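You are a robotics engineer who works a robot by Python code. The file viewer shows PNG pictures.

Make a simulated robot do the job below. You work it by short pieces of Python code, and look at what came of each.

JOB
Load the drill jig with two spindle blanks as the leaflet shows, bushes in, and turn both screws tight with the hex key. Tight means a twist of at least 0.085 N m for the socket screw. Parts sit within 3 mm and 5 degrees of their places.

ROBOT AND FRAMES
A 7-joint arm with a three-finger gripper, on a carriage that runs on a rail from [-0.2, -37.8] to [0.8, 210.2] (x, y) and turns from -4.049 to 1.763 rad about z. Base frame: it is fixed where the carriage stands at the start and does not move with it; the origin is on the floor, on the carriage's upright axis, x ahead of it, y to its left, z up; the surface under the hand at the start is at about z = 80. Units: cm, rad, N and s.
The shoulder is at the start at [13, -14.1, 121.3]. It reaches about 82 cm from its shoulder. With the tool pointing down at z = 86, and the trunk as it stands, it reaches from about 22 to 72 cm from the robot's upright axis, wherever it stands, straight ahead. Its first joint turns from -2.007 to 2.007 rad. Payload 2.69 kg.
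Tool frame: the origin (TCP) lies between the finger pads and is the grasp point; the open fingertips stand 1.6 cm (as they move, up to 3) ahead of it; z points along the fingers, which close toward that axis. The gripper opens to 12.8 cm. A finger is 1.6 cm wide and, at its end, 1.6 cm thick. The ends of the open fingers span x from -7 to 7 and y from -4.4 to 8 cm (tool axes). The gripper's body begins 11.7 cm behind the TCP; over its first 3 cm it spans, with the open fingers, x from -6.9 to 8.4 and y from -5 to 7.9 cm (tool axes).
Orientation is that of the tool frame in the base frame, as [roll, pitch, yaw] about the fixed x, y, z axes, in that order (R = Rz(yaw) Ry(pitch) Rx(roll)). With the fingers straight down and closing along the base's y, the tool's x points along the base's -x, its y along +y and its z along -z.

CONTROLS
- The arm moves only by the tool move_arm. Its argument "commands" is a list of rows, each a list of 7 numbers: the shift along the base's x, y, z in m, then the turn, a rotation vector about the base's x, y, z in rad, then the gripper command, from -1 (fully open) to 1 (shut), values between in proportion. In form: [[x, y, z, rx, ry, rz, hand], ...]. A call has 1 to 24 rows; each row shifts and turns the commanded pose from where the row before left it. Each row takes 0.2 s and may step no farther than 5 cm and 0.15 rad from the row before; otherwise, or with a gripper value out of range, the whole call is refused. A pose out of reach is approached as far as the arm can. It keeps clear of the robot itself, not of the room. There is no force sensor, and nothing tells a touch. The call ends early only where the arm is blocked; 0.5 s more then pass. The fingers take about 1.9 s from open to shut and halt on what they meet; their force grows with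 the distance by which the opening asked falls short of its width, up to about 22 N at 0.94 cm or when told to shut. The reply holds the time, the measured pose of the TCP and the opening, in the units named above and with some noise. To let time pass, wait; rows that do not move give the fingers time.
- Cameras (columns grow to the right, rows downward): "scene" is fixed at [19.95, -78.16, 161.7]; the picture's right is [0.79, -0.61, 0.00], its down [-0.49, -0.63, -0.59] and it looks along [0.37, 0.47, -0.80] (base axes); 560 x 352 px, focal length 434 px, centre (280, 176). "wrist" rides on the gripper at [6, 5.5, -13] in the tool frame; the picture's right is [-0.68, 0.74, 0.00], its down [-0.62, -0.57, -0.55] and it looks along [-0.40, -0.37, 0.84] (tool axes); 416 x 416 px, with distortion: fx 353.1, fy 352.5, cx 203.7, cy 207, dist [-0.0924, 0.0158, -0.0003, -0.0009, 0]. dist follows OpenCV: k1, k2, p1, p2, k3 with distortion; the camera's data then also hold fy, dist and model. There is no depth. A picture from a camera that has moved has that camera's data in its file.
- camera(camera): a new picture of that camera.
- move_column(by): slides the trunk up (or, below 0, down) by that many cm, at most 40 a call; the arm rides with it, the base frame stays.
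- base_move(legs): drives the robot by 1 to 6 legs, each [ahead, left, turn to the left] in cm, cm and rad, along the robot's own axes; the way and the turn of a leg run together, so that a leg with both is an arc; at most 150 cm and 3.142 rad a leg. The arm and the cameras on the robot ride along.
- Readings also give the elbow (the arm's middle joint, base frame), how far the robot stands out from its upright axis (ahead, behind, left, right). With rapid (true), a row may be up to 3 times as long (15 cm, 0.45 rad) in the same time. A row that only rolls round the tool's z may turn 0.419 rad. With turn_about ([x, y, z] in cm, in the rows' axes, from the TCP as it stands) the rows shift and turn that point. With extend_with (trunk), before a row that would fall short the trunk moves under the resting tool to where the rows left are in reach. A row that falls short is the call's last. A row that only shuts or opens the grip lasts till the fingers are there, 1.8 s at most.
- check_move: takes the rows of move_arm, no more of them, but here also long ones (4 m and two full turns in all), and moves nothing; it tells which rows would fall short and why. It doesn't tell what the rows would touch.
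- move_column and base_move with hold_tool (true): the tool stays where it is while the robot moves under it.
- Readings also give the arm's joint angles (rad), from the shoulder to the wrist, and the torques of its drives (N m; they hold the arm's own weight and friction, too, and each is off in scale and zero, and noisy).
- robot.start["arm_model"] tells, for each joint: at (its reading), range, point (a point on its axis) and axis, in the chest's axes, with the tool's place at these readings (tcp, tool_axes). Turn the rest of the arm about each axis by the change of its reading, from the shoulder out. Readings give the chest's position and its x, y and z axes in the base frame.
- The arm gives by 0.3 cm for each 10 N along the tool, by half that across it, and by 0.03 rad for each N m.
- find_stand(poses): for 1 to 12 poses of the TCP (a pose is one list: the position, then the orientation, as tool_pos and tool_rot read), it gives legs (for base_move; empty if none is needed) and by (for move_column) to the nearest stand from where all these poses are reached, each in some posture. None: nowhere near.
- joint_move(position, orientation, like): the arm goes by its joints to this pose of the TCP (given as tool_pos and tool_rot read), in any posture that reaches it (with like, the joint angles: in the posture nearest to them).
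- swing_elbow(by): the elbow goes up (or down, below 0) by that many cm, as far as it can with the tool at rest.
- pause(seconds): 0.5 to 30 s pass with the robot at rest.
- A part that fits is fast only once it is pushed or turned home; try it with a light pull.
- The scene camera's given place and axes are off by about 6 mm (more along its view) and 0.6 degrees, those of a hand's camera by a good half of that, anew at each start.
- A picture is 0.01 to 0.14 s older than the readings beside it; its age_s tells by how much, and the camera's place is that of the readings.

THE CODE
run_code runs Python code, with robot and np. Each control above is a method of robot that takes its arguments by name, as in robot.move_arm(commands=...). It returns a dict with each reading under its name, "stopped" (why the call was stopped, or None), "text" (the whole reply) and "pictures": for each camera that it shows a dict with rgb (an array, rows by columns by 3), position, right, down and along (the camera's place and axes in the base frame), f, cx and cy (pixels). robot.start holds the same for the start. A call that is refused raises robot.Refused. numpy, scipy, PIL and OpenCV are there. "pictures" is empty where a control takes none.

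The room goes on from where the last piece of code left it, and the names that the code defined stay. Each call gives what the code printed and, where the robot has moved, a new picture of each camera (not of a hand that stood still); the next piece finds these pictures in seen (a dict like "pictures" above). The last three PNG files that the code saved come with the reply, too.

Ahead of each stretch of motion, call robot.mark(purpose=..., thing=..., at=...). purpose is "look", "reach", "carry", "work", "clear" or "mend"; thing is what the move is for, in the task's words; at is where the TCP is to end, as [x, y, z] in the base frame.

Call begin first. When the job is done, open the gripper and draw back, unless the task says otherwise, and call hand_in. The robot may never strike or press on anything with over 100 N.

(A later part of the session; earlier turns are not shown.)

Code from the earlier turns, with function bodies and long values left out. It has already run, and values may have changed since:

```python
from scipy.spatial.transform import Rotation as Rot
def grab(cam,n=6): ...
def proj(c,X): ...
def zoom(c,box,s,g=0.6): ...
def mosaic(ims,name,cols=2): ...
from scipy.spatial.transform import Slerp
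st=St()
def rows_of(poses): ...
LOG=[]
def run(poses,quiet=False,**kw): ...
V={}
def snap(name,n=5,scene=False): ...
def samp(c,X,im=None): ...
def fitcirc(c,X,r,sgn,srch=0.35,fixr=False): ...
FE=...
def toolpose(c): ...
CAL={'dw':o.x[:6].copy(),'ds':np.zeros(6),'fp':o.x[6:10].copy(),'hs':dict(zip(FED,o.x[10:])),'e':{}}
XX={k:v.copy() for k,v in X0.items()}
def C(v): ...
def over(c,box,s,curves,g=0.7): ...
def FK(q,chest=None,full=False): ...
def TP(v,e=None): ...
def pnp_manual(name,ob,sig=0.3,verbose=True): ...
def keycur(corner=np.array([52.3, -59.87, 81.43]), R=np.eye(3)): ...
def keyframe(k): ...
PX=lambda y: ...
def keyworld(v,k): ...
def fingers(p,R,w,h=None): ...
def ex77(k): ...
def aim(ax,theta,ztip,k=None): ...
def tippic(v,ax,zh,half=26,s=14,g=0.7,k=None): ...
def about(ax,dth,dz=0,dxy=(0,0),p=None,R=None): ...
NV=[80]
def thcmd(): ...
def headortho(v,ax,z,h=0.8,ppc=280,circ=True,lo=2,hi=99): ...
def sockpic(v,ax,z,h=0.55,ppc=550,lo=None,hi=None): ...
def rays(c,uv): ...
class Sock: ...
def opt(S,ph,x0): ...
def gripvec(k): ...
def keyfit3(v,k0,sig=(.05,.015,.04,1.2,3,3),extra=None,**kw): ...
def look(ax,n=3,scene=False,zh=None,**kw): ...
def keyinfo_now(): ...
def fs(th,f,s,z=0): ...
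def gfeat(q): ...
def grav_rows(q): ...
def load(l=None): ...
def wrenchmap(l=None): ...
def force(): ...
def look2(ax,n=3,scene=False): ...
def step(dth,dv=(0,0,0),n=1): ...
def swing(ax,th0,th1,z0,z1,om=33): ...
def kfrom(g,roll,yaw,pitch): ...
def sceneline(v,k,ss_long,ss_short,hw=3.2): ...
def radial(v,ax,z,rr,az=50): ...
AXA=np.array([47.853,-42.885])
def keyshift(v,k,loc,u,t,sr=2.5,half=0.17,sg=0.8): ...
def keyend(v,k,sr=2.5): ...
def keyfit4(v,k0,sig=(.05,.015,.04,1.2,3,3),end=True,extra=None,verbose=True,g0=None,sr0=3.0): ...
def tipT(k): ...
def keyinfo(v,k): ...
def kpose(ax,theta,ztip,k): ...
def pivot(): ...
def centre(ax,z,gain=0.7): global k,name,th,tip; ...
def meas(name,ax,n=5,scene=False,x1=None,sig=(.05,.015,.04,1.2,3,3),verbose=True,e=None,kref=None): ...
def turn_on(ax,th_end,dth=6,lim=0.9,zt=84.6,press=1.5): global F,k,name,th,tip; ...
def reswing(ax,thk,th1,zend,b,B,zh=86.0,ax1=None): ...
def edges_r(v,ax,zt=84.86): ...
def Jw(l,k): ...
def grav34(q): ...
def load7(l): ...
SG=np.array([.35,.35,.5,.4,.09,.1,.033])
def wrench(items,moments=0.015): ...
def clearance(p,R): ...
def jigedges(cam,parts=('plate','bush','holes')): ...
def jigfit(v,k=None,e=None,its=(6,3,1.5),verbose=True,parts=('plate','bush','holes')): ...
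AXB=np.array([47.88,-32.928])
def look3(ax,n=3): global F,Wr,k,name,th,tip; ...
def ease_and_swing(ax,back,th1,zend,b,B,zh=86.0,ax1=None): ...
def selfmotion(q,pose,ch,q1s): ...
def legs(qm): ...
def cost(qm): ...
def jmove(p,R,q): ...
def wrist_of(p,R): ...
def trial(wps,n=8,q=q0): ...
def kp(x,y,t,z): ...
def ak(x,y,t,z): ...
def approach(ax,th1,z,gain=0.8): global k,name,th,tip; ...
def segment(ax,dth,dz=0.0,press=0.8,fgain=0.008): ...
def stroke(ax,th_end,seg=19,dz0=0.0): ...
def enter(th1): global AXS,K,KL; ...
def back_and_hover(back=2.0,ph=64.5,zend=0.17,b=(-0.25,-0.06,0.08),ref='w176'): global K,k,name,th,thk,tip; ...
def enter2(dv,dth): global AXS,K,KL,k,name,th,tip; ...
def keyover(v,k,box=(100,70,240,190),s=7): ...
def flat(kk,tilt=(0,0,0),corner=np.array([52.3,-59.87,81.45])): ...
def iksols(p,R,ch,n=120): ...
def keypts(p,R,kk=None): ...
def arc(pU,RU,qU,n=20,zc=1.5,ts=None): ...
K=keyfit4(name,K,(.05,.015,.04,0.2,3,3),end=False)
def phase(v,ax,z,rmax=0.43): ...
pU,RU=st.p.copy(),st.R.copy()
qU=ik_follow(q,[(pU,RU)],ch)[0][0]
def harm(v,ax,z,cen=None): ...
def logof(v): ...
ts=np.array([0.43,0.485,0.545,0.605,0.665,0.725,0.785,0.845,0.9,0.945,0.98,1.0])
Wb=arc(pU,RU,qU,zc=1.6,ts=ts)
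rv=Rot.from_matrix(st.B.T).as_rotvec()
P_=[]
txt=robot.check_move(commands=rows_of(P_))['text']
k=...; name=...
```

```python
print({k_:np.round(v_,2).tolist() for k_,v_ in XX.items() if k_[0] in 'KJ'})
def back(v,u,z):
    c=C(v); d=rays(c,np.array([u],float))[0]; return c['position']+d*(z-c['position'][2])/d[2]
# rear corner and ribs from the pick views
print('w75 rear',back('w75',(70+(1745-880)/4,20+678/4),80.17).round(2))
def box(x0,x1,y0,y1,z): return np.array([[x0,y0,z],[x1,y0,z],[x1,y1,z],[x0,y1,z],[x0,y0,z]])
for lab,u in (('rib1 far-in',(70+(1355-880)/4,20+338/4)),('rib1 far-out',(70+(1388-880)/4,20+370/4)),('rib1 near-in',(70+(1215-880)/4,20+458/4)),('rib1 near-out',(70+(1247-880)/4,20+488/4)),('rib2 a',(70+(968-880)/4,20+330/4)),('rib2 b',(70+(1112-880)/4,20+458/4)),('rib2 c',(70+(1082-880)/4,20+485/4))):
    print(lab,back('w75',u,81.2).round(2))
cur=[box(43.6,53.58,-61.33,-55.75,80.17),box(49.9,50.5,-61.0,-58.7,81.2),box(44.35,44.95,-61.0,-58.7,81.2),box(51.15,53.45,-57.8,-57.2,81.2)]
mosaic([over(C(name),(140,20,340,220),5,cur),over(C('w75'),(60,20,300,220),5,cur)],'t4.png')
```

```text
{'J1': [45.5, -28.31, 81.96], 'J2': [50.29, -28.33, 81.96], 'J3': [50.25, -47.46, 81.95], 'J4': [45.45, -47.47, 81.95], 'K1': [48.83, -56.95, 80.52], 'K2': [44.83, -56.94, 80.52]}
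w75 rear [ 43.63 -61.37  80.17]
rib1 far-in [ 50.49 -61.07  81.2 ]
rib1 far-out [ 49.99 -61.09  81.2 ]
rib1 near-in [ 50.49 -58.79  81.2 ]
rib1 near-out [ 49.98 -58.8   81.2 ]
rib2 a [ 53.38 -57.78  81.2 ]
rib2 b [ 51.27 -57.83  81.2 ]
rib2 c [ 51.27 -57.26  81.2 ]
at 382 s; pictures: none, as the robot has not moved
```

View /workdir/runs/start0/t4.png

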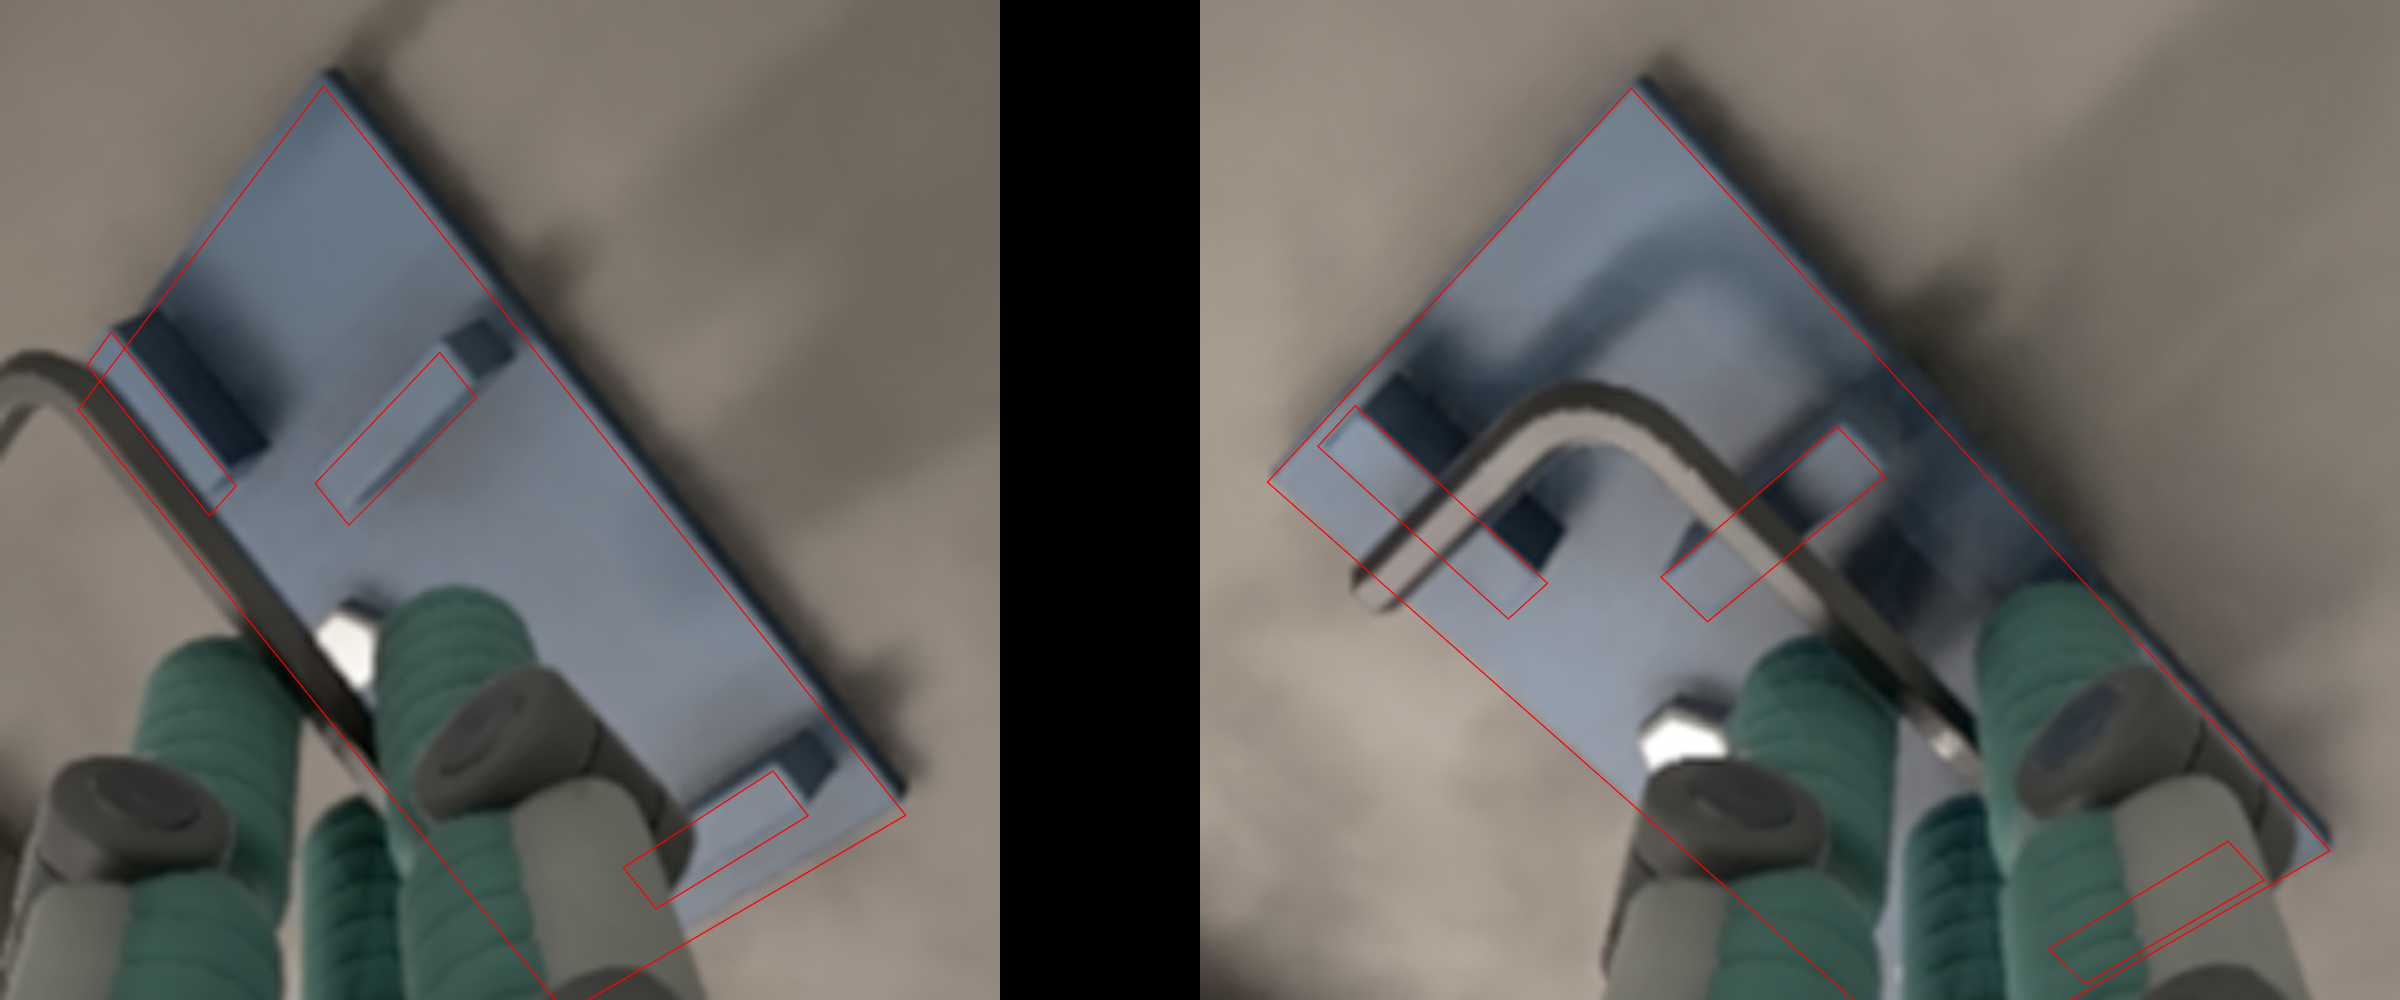

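```python
z2=lambda a,b:np.array([140+a/5,20+b/5])
ob=[(np.array(X),z2(*u)) for X,u in (([53.6,-61.35,80.17],(322,78)),([43.63,-61.37,80.17],(899,799)),([50.49,-61.07,81.2],(441,341)),([49.99,-61.09,81.2],(471,378)),([53.38,-57.78,81.2],(111,330)),([51.27,-57.83,81.2],(231,467)))]
Cc,r_,s_=fitcirc(C(name),XX['J3'],*FE['J3'],srch=0.35); print(Cc,r_,s_)
if s_>2.4: ob.append((XX['J3'],proj(C(name),Cc)[0]))
pnp_manual(name,ob,0.4)
Kf=np.r_[0.5*(k+K)]; Kf=keyfit4(name,Kf,(.05,.015,.04,0.2,3,3),end=False)
cw,Rw=keyworld(name,Kf); print('corner',cw.round(2),'key rot',np.degrees(Rot.from_matrix(Rw).as_rotvec()).round(1))
# original key place, from the pick views
for v in ('w72','w73','w74'):
    print(v,TP(v)[0].round(2))
ims=[over(C(v),(70,50,250,190),5,keycur(np.array([52.3,-59.87,81.45]))) for v in ('w72','w74')]
ims.append(over(C(name),(140,20,320,200),5,[box(43.63,53.6,-61.36,-55.75,80.17),box(49.99,50.49,-61.08,-58.8,81.2),box(44.43,44.93,-61.08,-58.8,81.2),box(51.27,53.38,-57.8,-57.26,81.2)]))
mosaic(ims,'t5.png',2)
```

```text
[ 50.38 -47.59  81.95] 0.4749833458434157 5.1092000007629395
w216 at [ 46.69 -60.37  86.62] bias [-0.36 -0.39  0.33] rot [-0.0055, -0.0423, 0.0073] [[-0.3, -0.2], [0.2, 0.3], [-0.1, -0.1], [0.2, -0.2], [0.3, 0.0], [-0.5, 0.1], [0.2, 0.2]]
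w216 k [4.64, 0.42, 3.69, 32.03, 18.26, 10.18] grip [4.97, 0.33, 1.92] tip [4.068, -2.376, 5.328] res [0.0, 0.0, -0.0, -0.1, -0.0, 0.0, 0.1, 0.1, -0.1, -0.1, 0.0]
corner [ 52.4  -60.09  84.97] key rot [-7.3 -1.  -1.8]
w72 [ 47.48 -60.61  87.29]
w73 [ 47.37 -60.04  84.88]
w74 [ 47.4  -59.94  83.66]
at 382 s; pictures: t5.png
```

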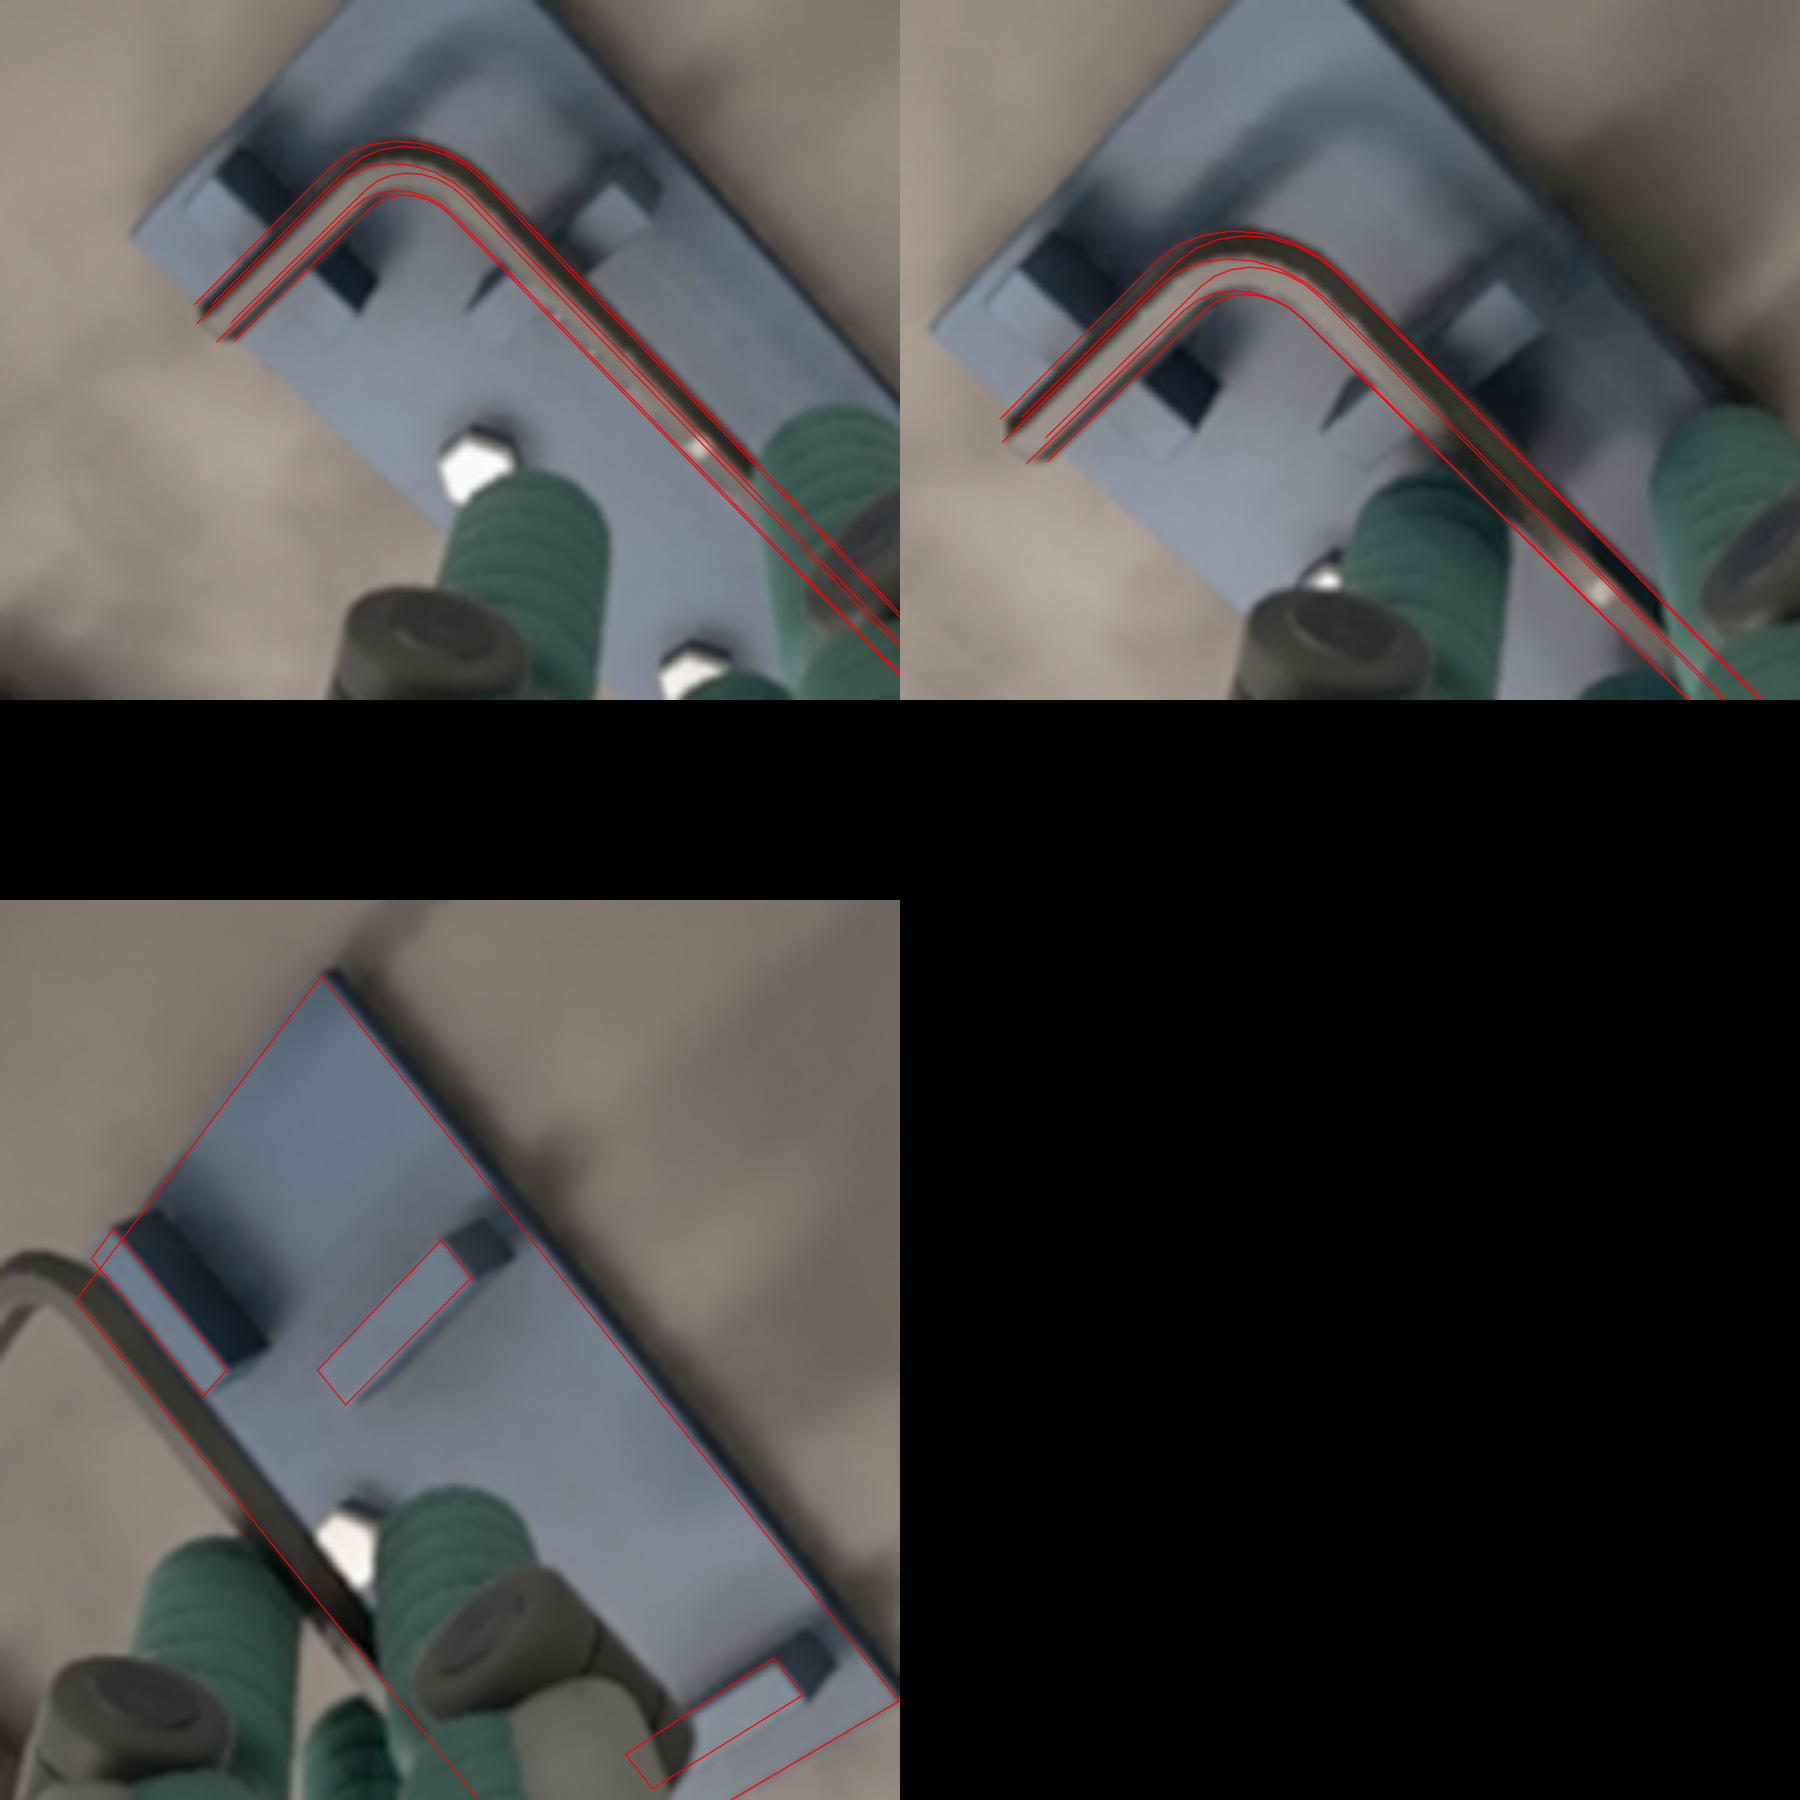

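```python
K=Kf.copy()
pT,RT=flat(K,(-7,0,0),np.array([52.3,-59.92,81.76]))
for w_ in (1.17,1.7):
    f_=fingers(pT,RT,w_); print(w_,[ (f_[i].mean(0).round(2).tolist(),round(float(f_[i][:,2].min()),2)) for i in (0,2,4)])
pc,Rc=pT-st.b+[0,0,0.12],st.B.T@RT; p0,R0=st.p.copy(),st.R.copy(); sl=Slerp([0,1],Rot.from_matrix([R0,Rc]))
P_=[(p0+(pc-p0)*[a,a,b],sl(a).as_matrix(),0.0) for a,b in ((.5,.2),(.9,.5),(1,.76),(1,.92),(1,1))]
txt=robot.check_move(commands=rows_of(P_))['text']; print(txt[:80])
robot.mark(purpose='carry',thing='hex key back on its holder',at=[float(x) for x in pT.round(1)])
r=run(P_,quiet=True); print(r['joint angles'],r['tool_pos'],r['grip_width'],load().round(2))
HR=[[53.6,-61.35,80.17],[43.63,-61.37,80.17],[50.49,-61.07,81.2],[49.99,-61.09,81.2],[53.38,-57.78,81.2],[51.27,-57.83,81.2],XX['J3']]
def holdpic(ref='w216'):
    global name,k
    NV[0]+=1; name='w%d'%NV[0]; snap(name,8,False); c=V[name]
    p,R=toolpose(c); Rg=st.B@st.R; pg=st.p+st.b; Q=Rg@R.T; o=c['position']
    CAL['e'][name]=np.r_[pg-o-Q@(p-o),Rot.from_matrix(Q).as_rotvec()]
holdpic()
RIB=[box(43.63,53.6,-61.36,-55.75,80.17),box(49.99,50.49,-61.08,-58.8,81.2),box(44.43,44.93,-61.08,-58.8,81.2),box(51.27,53.38,-57.8,-57.26,81.2)]
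mosaic([over(C(name),(90,10,330,230),6,RIB)],'t5.png',1)
```

```text
1.17 [([47.69, -60.52, 80.56], 80.14), ([46.53, -58.48, 81.04], 80.62), ([48.77, -58.8, 81.83], 81.41)]
1.7 [([47.72, -60.74, 80.4], 79.98), ([46.34, -58.3, 80.97], 80.55), ([49.01, -58.69, 81.91], 81.49)]
every row is in reach
[-0.213, 1.388, 1.641, 1.107, 0.48, 0.942, 1.161] [46.78, -60.13, 83.76] 1.15 [ 0.01 -1.04 -0.08]
at 383 s; pictures: scene, wrist, t5.png
```

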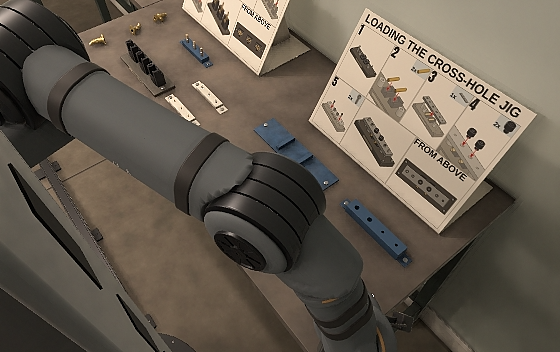

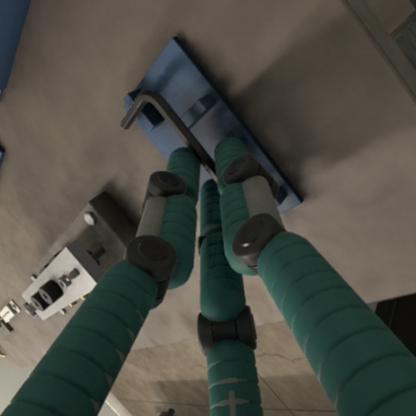

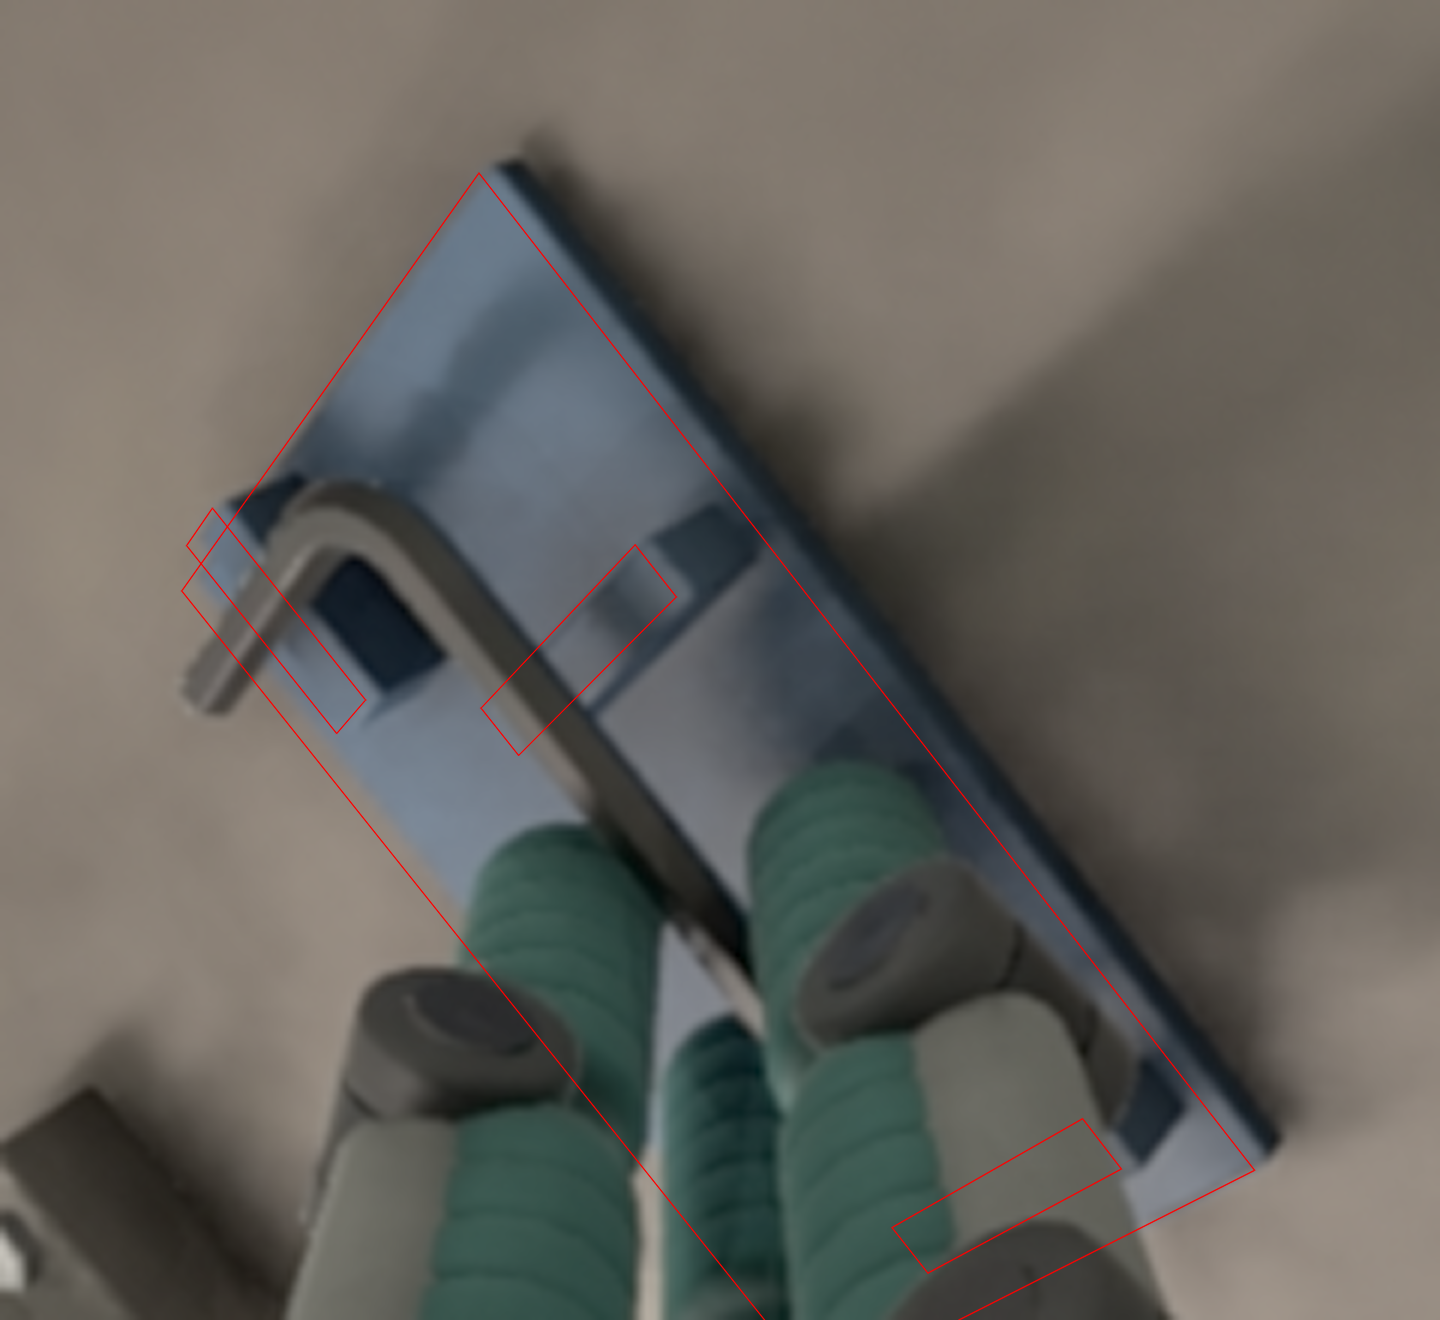

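```python
z2=lambda a,b:np.array([90+a/6,10+b/6])
ob=[(np.array(X),z2(*u)) for X,u in zip(HR,((494,166),(1268,1160),(650,543),(691,594),(226,503),(385,694)))]
Cc,r_,s_=fitcirc(C(name),XX['J3'],*FE['J3'],srch=0.35); print(Cc,r_,s_)
if s_>2.4: ob.append((XX['J3'],proj(C(name),Cc)[0]))
pnp_manual(name,ob,0.4)
k=keyfit4(name,K,(.05,.015,.04,0.3,3,3),end=False)
cw,Rw=keyworld(name,K); print('corner',cw.round(2),'tail',(cw-9.2*Rw[:,0]).round(2),'short at rib',(cw+2.6*Rw[:,1]).round(2),'key rot',np.degrees(Rot.from_matrix(Rw).as_rotvec()).round(1))
f_=fingers(*TP(name),1.17); print([ (f_[i].mean(0).round(2).tolist(),round(float(f_[i][:,2].min()),2)) for i in (0,2,4)])
print(load7(LOG[-2]).round(2),load7(LOG[-1]).round(2))
mosaic([over(C(name),(90,10,330,230),4,RIB)],'t5.png',1)
```

```text
[ 50.13 -47.91  81.95] 0.46703168591926514 4.537769794464111
w217 at [ 46.69 -60.34  83.78] bias [-0.32 -0.35  0.46] rot [-0.0003, -0.0402, 0.0054] [[-0.2, 0.7], [0.3, 0.2], [-0.0, -0.4], [0.3, -0.5], [0.2, 0.5], [-0.3, -0.1], [-0.4, -0.1]]
w217 k [4.61, 0.41, 3.67, 32.02, 18.02, 10.18] grip [4.93, 0.33, 1.93] tip [4.04, -2.382, 5.307] res [0.1, 0.1, -0.0, -0.1, -0.1, 0.0, 0.1, 0.3, 0.2, -0.2, -0.4]
corner [ 52.34 -59.88  82.01] tail [ 43.14 -59.86  82.03] short at rib [ 52.34 -57.3   81.7 ] key rot [-6.7  0.1 -0.1]
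[([47.73, -60.47, 80.82], 80.39), ([46.57, -58.42, 81.31], 80.88), ([48.82, -58.75, 82.09], 81.67)]
[-0.53  0.23 -0.16  0.13  0.13 -0.04 -0.1 ] [ 0.79 -0.25  1.18 -0.68  0.01 -1.04 -0.08]
at 383 s; pictures: t5.png
```

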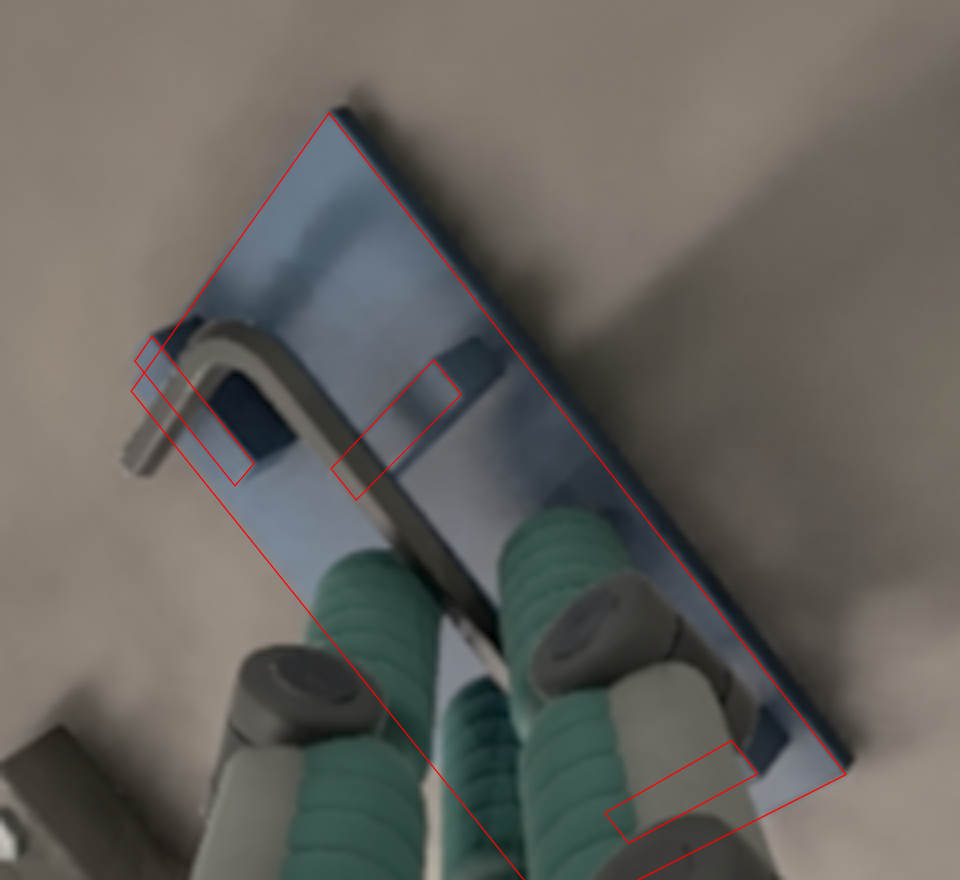

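```python
l=LOG[-1]; dl=load7(LOG[-1])-load7(LOG[-2])
P0_,Q0_,Ts=FK(np.array(l['joint angles']),None,True)
c0,Rk=keyframe(K)
cands={'fingerA':np.array([0,1.38,2.8]),'fingerB':np.array([-1.2,-.69,2.8]),'fingerC':np.array([1.2,-.69,2.8]),'short':c0+2.6*Rk[:,1],'tail':c0-7.6*Rk[:,0],'body':np.array([0,5,-12.])}
for lab,x in cands.items():
    X=P0_+Q0_@x; J=-np.array([[a@np.cross((X-pt)/100,f) for f in np.eye(3)] for pt,a in Ts])
    Fv,res,_,_=np.linalg.lstsq(J/SG[:,None],dl/SG,rcond=None); print(lab,Fv.round(1),'chi2',res.round(1))
print(l['joint torques'],LOG[-2]['joint torques'])
mosaic([zoom(C(name),(170,100,290,220),8,0.7),zoom(C('w75'),(170,100,290,220),8,0.7)],'t5.png',2)
```

```text
fingerA [-0.6  1.7  5.8] chi2 [10.6]
fingerB [-0.5  1.5  5.2] chi2 [16.2]
fingerC [-0.6  1.6  5.4] chi2 [11.3]
short [-0.2  1.2  4.4] chi2 [19.6]
tail [-0.2  1.5  5.2] chi2 [22.3]
body [-2.5  5.5 10.7] chi2 [12.9]
[1.37, -0.27, -13.59, -2.35, 0.34, -0.14, -0.02] [0.05, 0.21, -15.18, -1.63, 0.48, 0.87, -0.04]
at 383 s; pictures: t5.png
```

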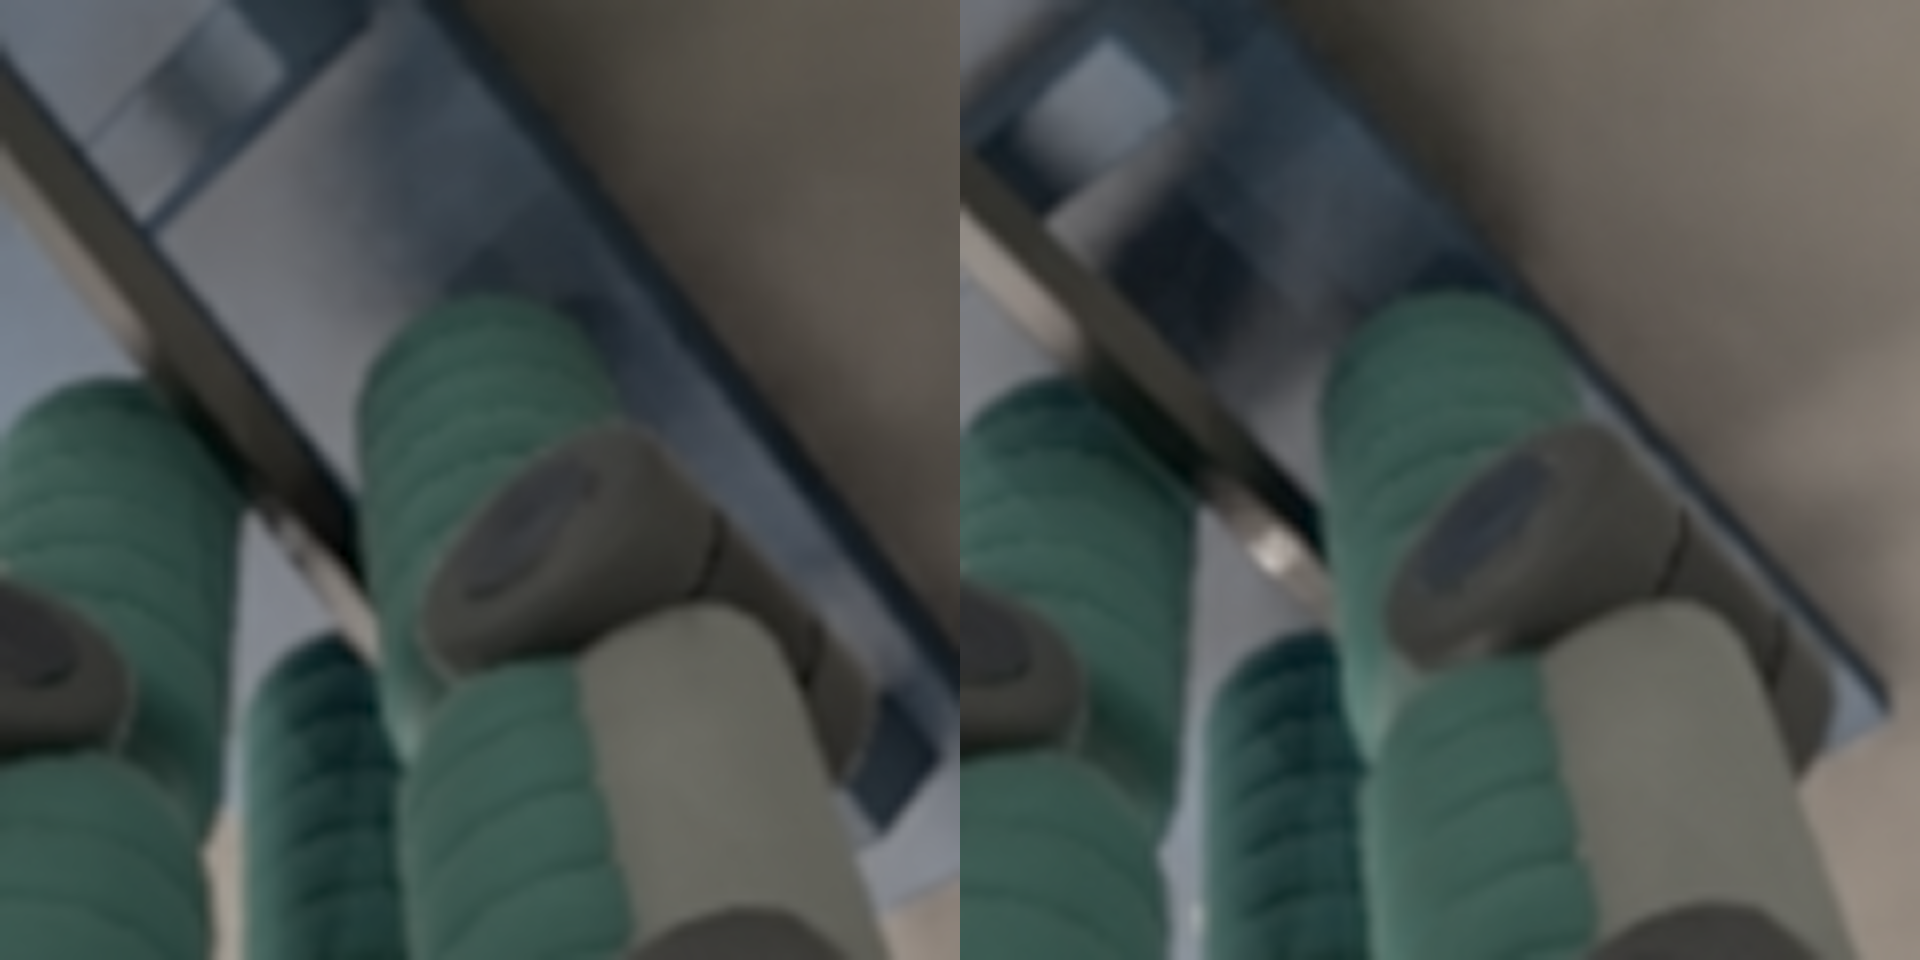

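```python
pa,Ra=TP(name); f_=fingers(pa,Ra,1.17); low=f_[0][f_[0][:,2].argmin()]
Qx=Rot.from_euler('x',-3.3,degrees=True).as_matrix()
pn=low+Qx@(pa-low); Rn=Qx@Ra; kp=keypts(pn,Rn); sh=np.array([52.29-kp[1,0],-59.99-kp[1,1],0]); pn=pn+sh
print(low.round(2),sh.round(2),keypts(pn,Rn).round(2).tolist())
dp=pn-pa+[0,0,0.15]; print(dp.round(2))
P_=[(st.p+dp*[0.3,0.3,0]+[0,0,0.17],Rot.from_euler('x',-1.0,degrees=True).as_matrix()@st.R,0.0),(st.p+dp,Qx@st.R,0.0)]
r=run(P_,quiet=True); print(r['tool_pos'],(load7(LOG[-1])-load7(LOG[-3])).round(2))
st.b=st.b+[0,0,-0.13]; holdpic(); k=keyfit4(name,K,(.05,.015,.04,0.3,3,3),end=False)
mosaic([over(C(name),(90,10,330,230),6,RIB)],'t5.png',1)
```

```text
[ 47.26 -60.94  80.39] [-0.05 -0.2   0.  ] [[43.09, -59.97, 81.96], [52.29, -59.99, 81.94], [52.3, -56.75, 81.37]]
[-0.05 -0.01  0.11]
[46.62, -60.34, 83.7] [ 1.06 -0.27  0.24 -0.76 -0.21 -0.33 -0.05]
w218 k [4.62, 0.4, 3.71, 32.02, 18.29, 10.5] grip [4.95, 0.33, 1.92] tip [4.032, -2.393, 5.341] res [0.1, 0.0, 0.0, -0.0, -0.1, 0.0, 0.1, 0.1, 0.1, 0.1, -0.2]
at 384 s; pictures: scene, wrist, t5.png
```

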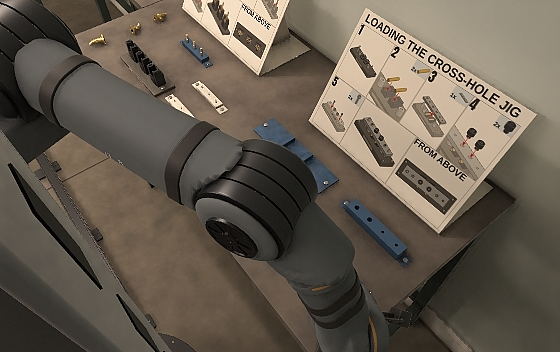

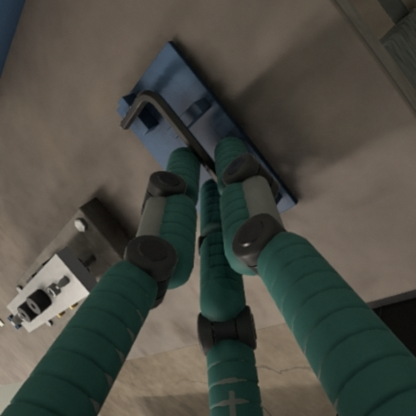

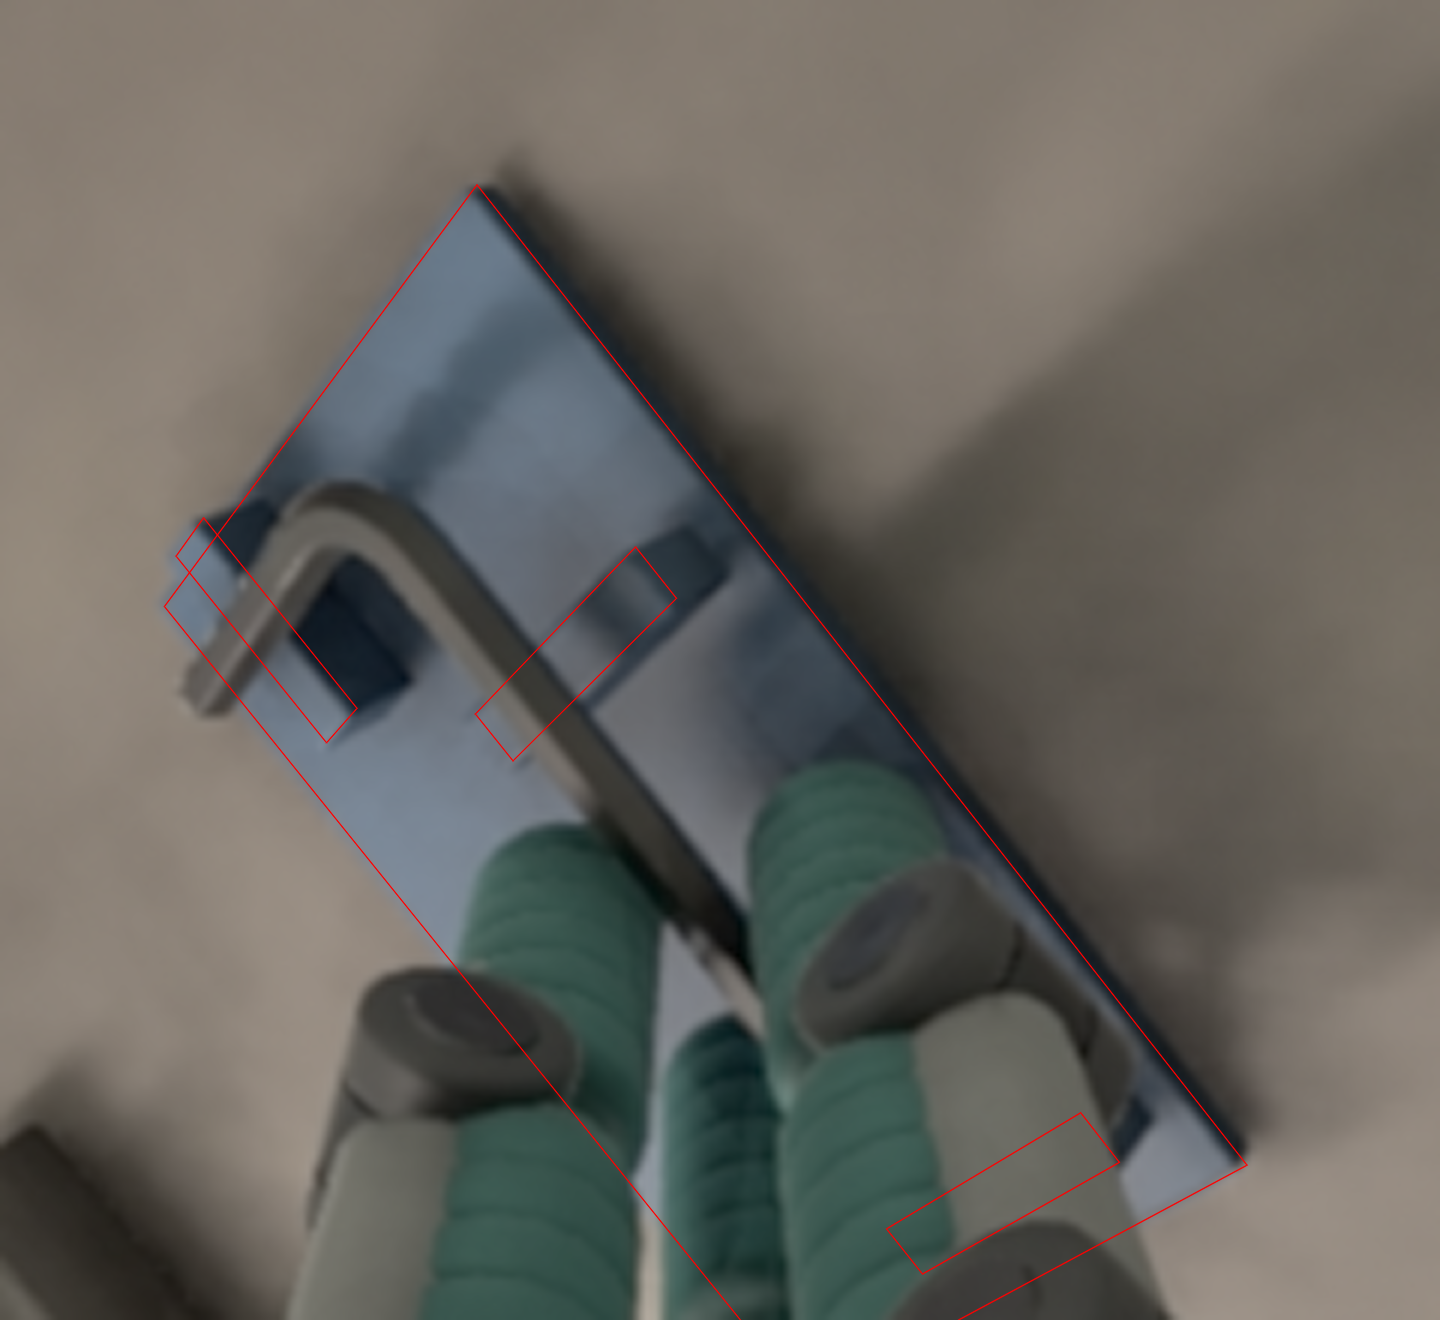

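```python
robot.mark(purpose='clear',thing='hex key on its holder',at=[43.5,-63.5,95.0])
P_=[(st.p+[0,0.03,0.07],st.R,1.2),(st.p+[0,0.04,0.14],st.R,1.8),(st.p+[0,0.04,0.16],st.R,1.8)]
r=run(P_,quiet=True); print(r['tool_pos'],r['grip_width'],(load7(LOG[-1])-load7(LOG[-4])).round(2))
holdpic()
mosaic([over(C(name),(90,10,330,230),6,RIB+[(c_,(0,255,0)) for c_ in keycur(np.array([52.3,-59.87,81.45]))[::3]])],'t5.png',1)
```

```text
[46.65, -60.32, 83.78] 1.82 [ 0.32 -0.18  0.22 -0.65 -0.06 -0.1   0.01]
at 385 s; pictures: scene, wrist, t5.png
```

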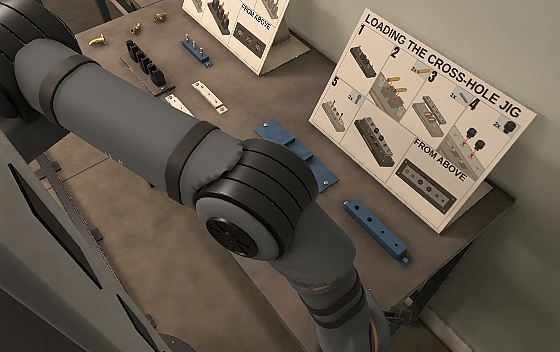

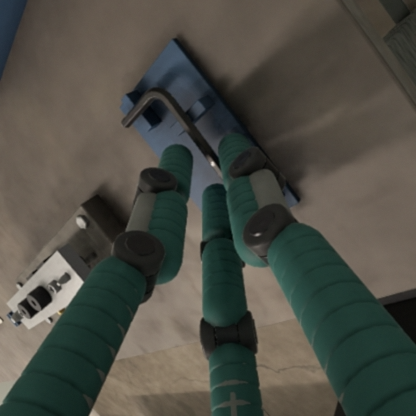

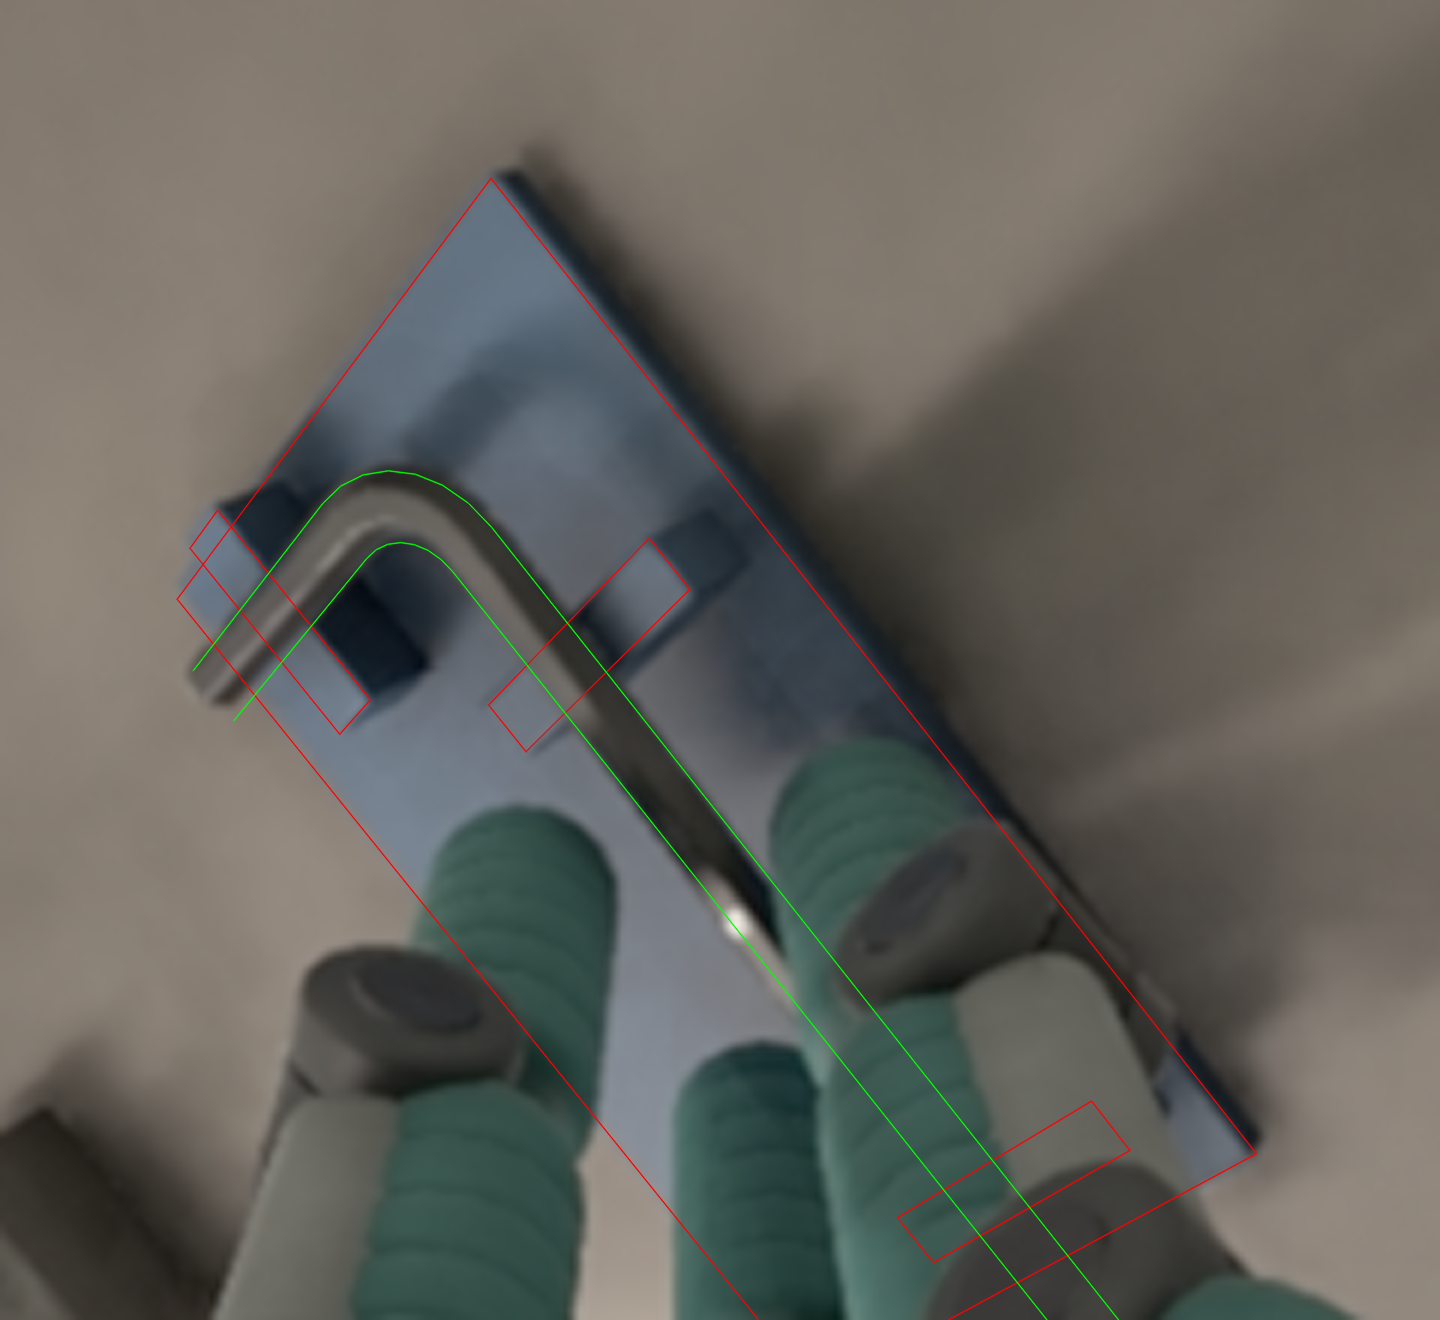

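```python
Ra=st.B@st.R; az=-Ra[:,2]; ay=Ra[:,1]; p0=st.p.copy()
P_=[(p0+az*0.5+ay*0.08,st.R,1.8),(p0+az*1.5+ay*0.1,st.R,1.8),(p0+az*3.0+ay*0.1+[0,0,0.3],st.R,1.8)]
pb=P_[-1][0]
for dz,w_ in ((2.2,3.2),(4.6,4.6),(6.8,6.0),(8.4,7.4),(9.0,8.8)): P_.append((pb+az*min(dz,4)*0.2+[0,0,dz],st.R,w_))
P_.append((P_[-1][0],st.R,12.8))
txt=robot.check_move(commands=rows_of(P_))['text']; print(txt[:100],P_[-1][0]+st.b)
if txt.startswith('every'):
    robot.mark(purpose='clear',thing='hex key on its holder',at=[float(x) for x in (P_[-1][0]+st.b).round(1)])
    r=run(P_,quiet=True); print(r['tool_pos'],r['grip_width'],r['joint angles'])
    holdpic(); V[name+'s']=grab('scene',6)
    mosaic([over(C(name),(0,0,416,416),3,RIB+[(c_,(0,255,0)) for c_ in keycur(np.array([52.3,-59.87,81.45]))[::3]])],'t5.png',1)
```

```text
every row is in reach [ 45.28 -61.74  96.47]
[45.28, -61.71, 96.27] 12.75 [-0.347, 1.559, 1.227, 1.421, 0.389, 0.984, 1.194]
at 387 s; pictures: scene, wrist, t5.png
```

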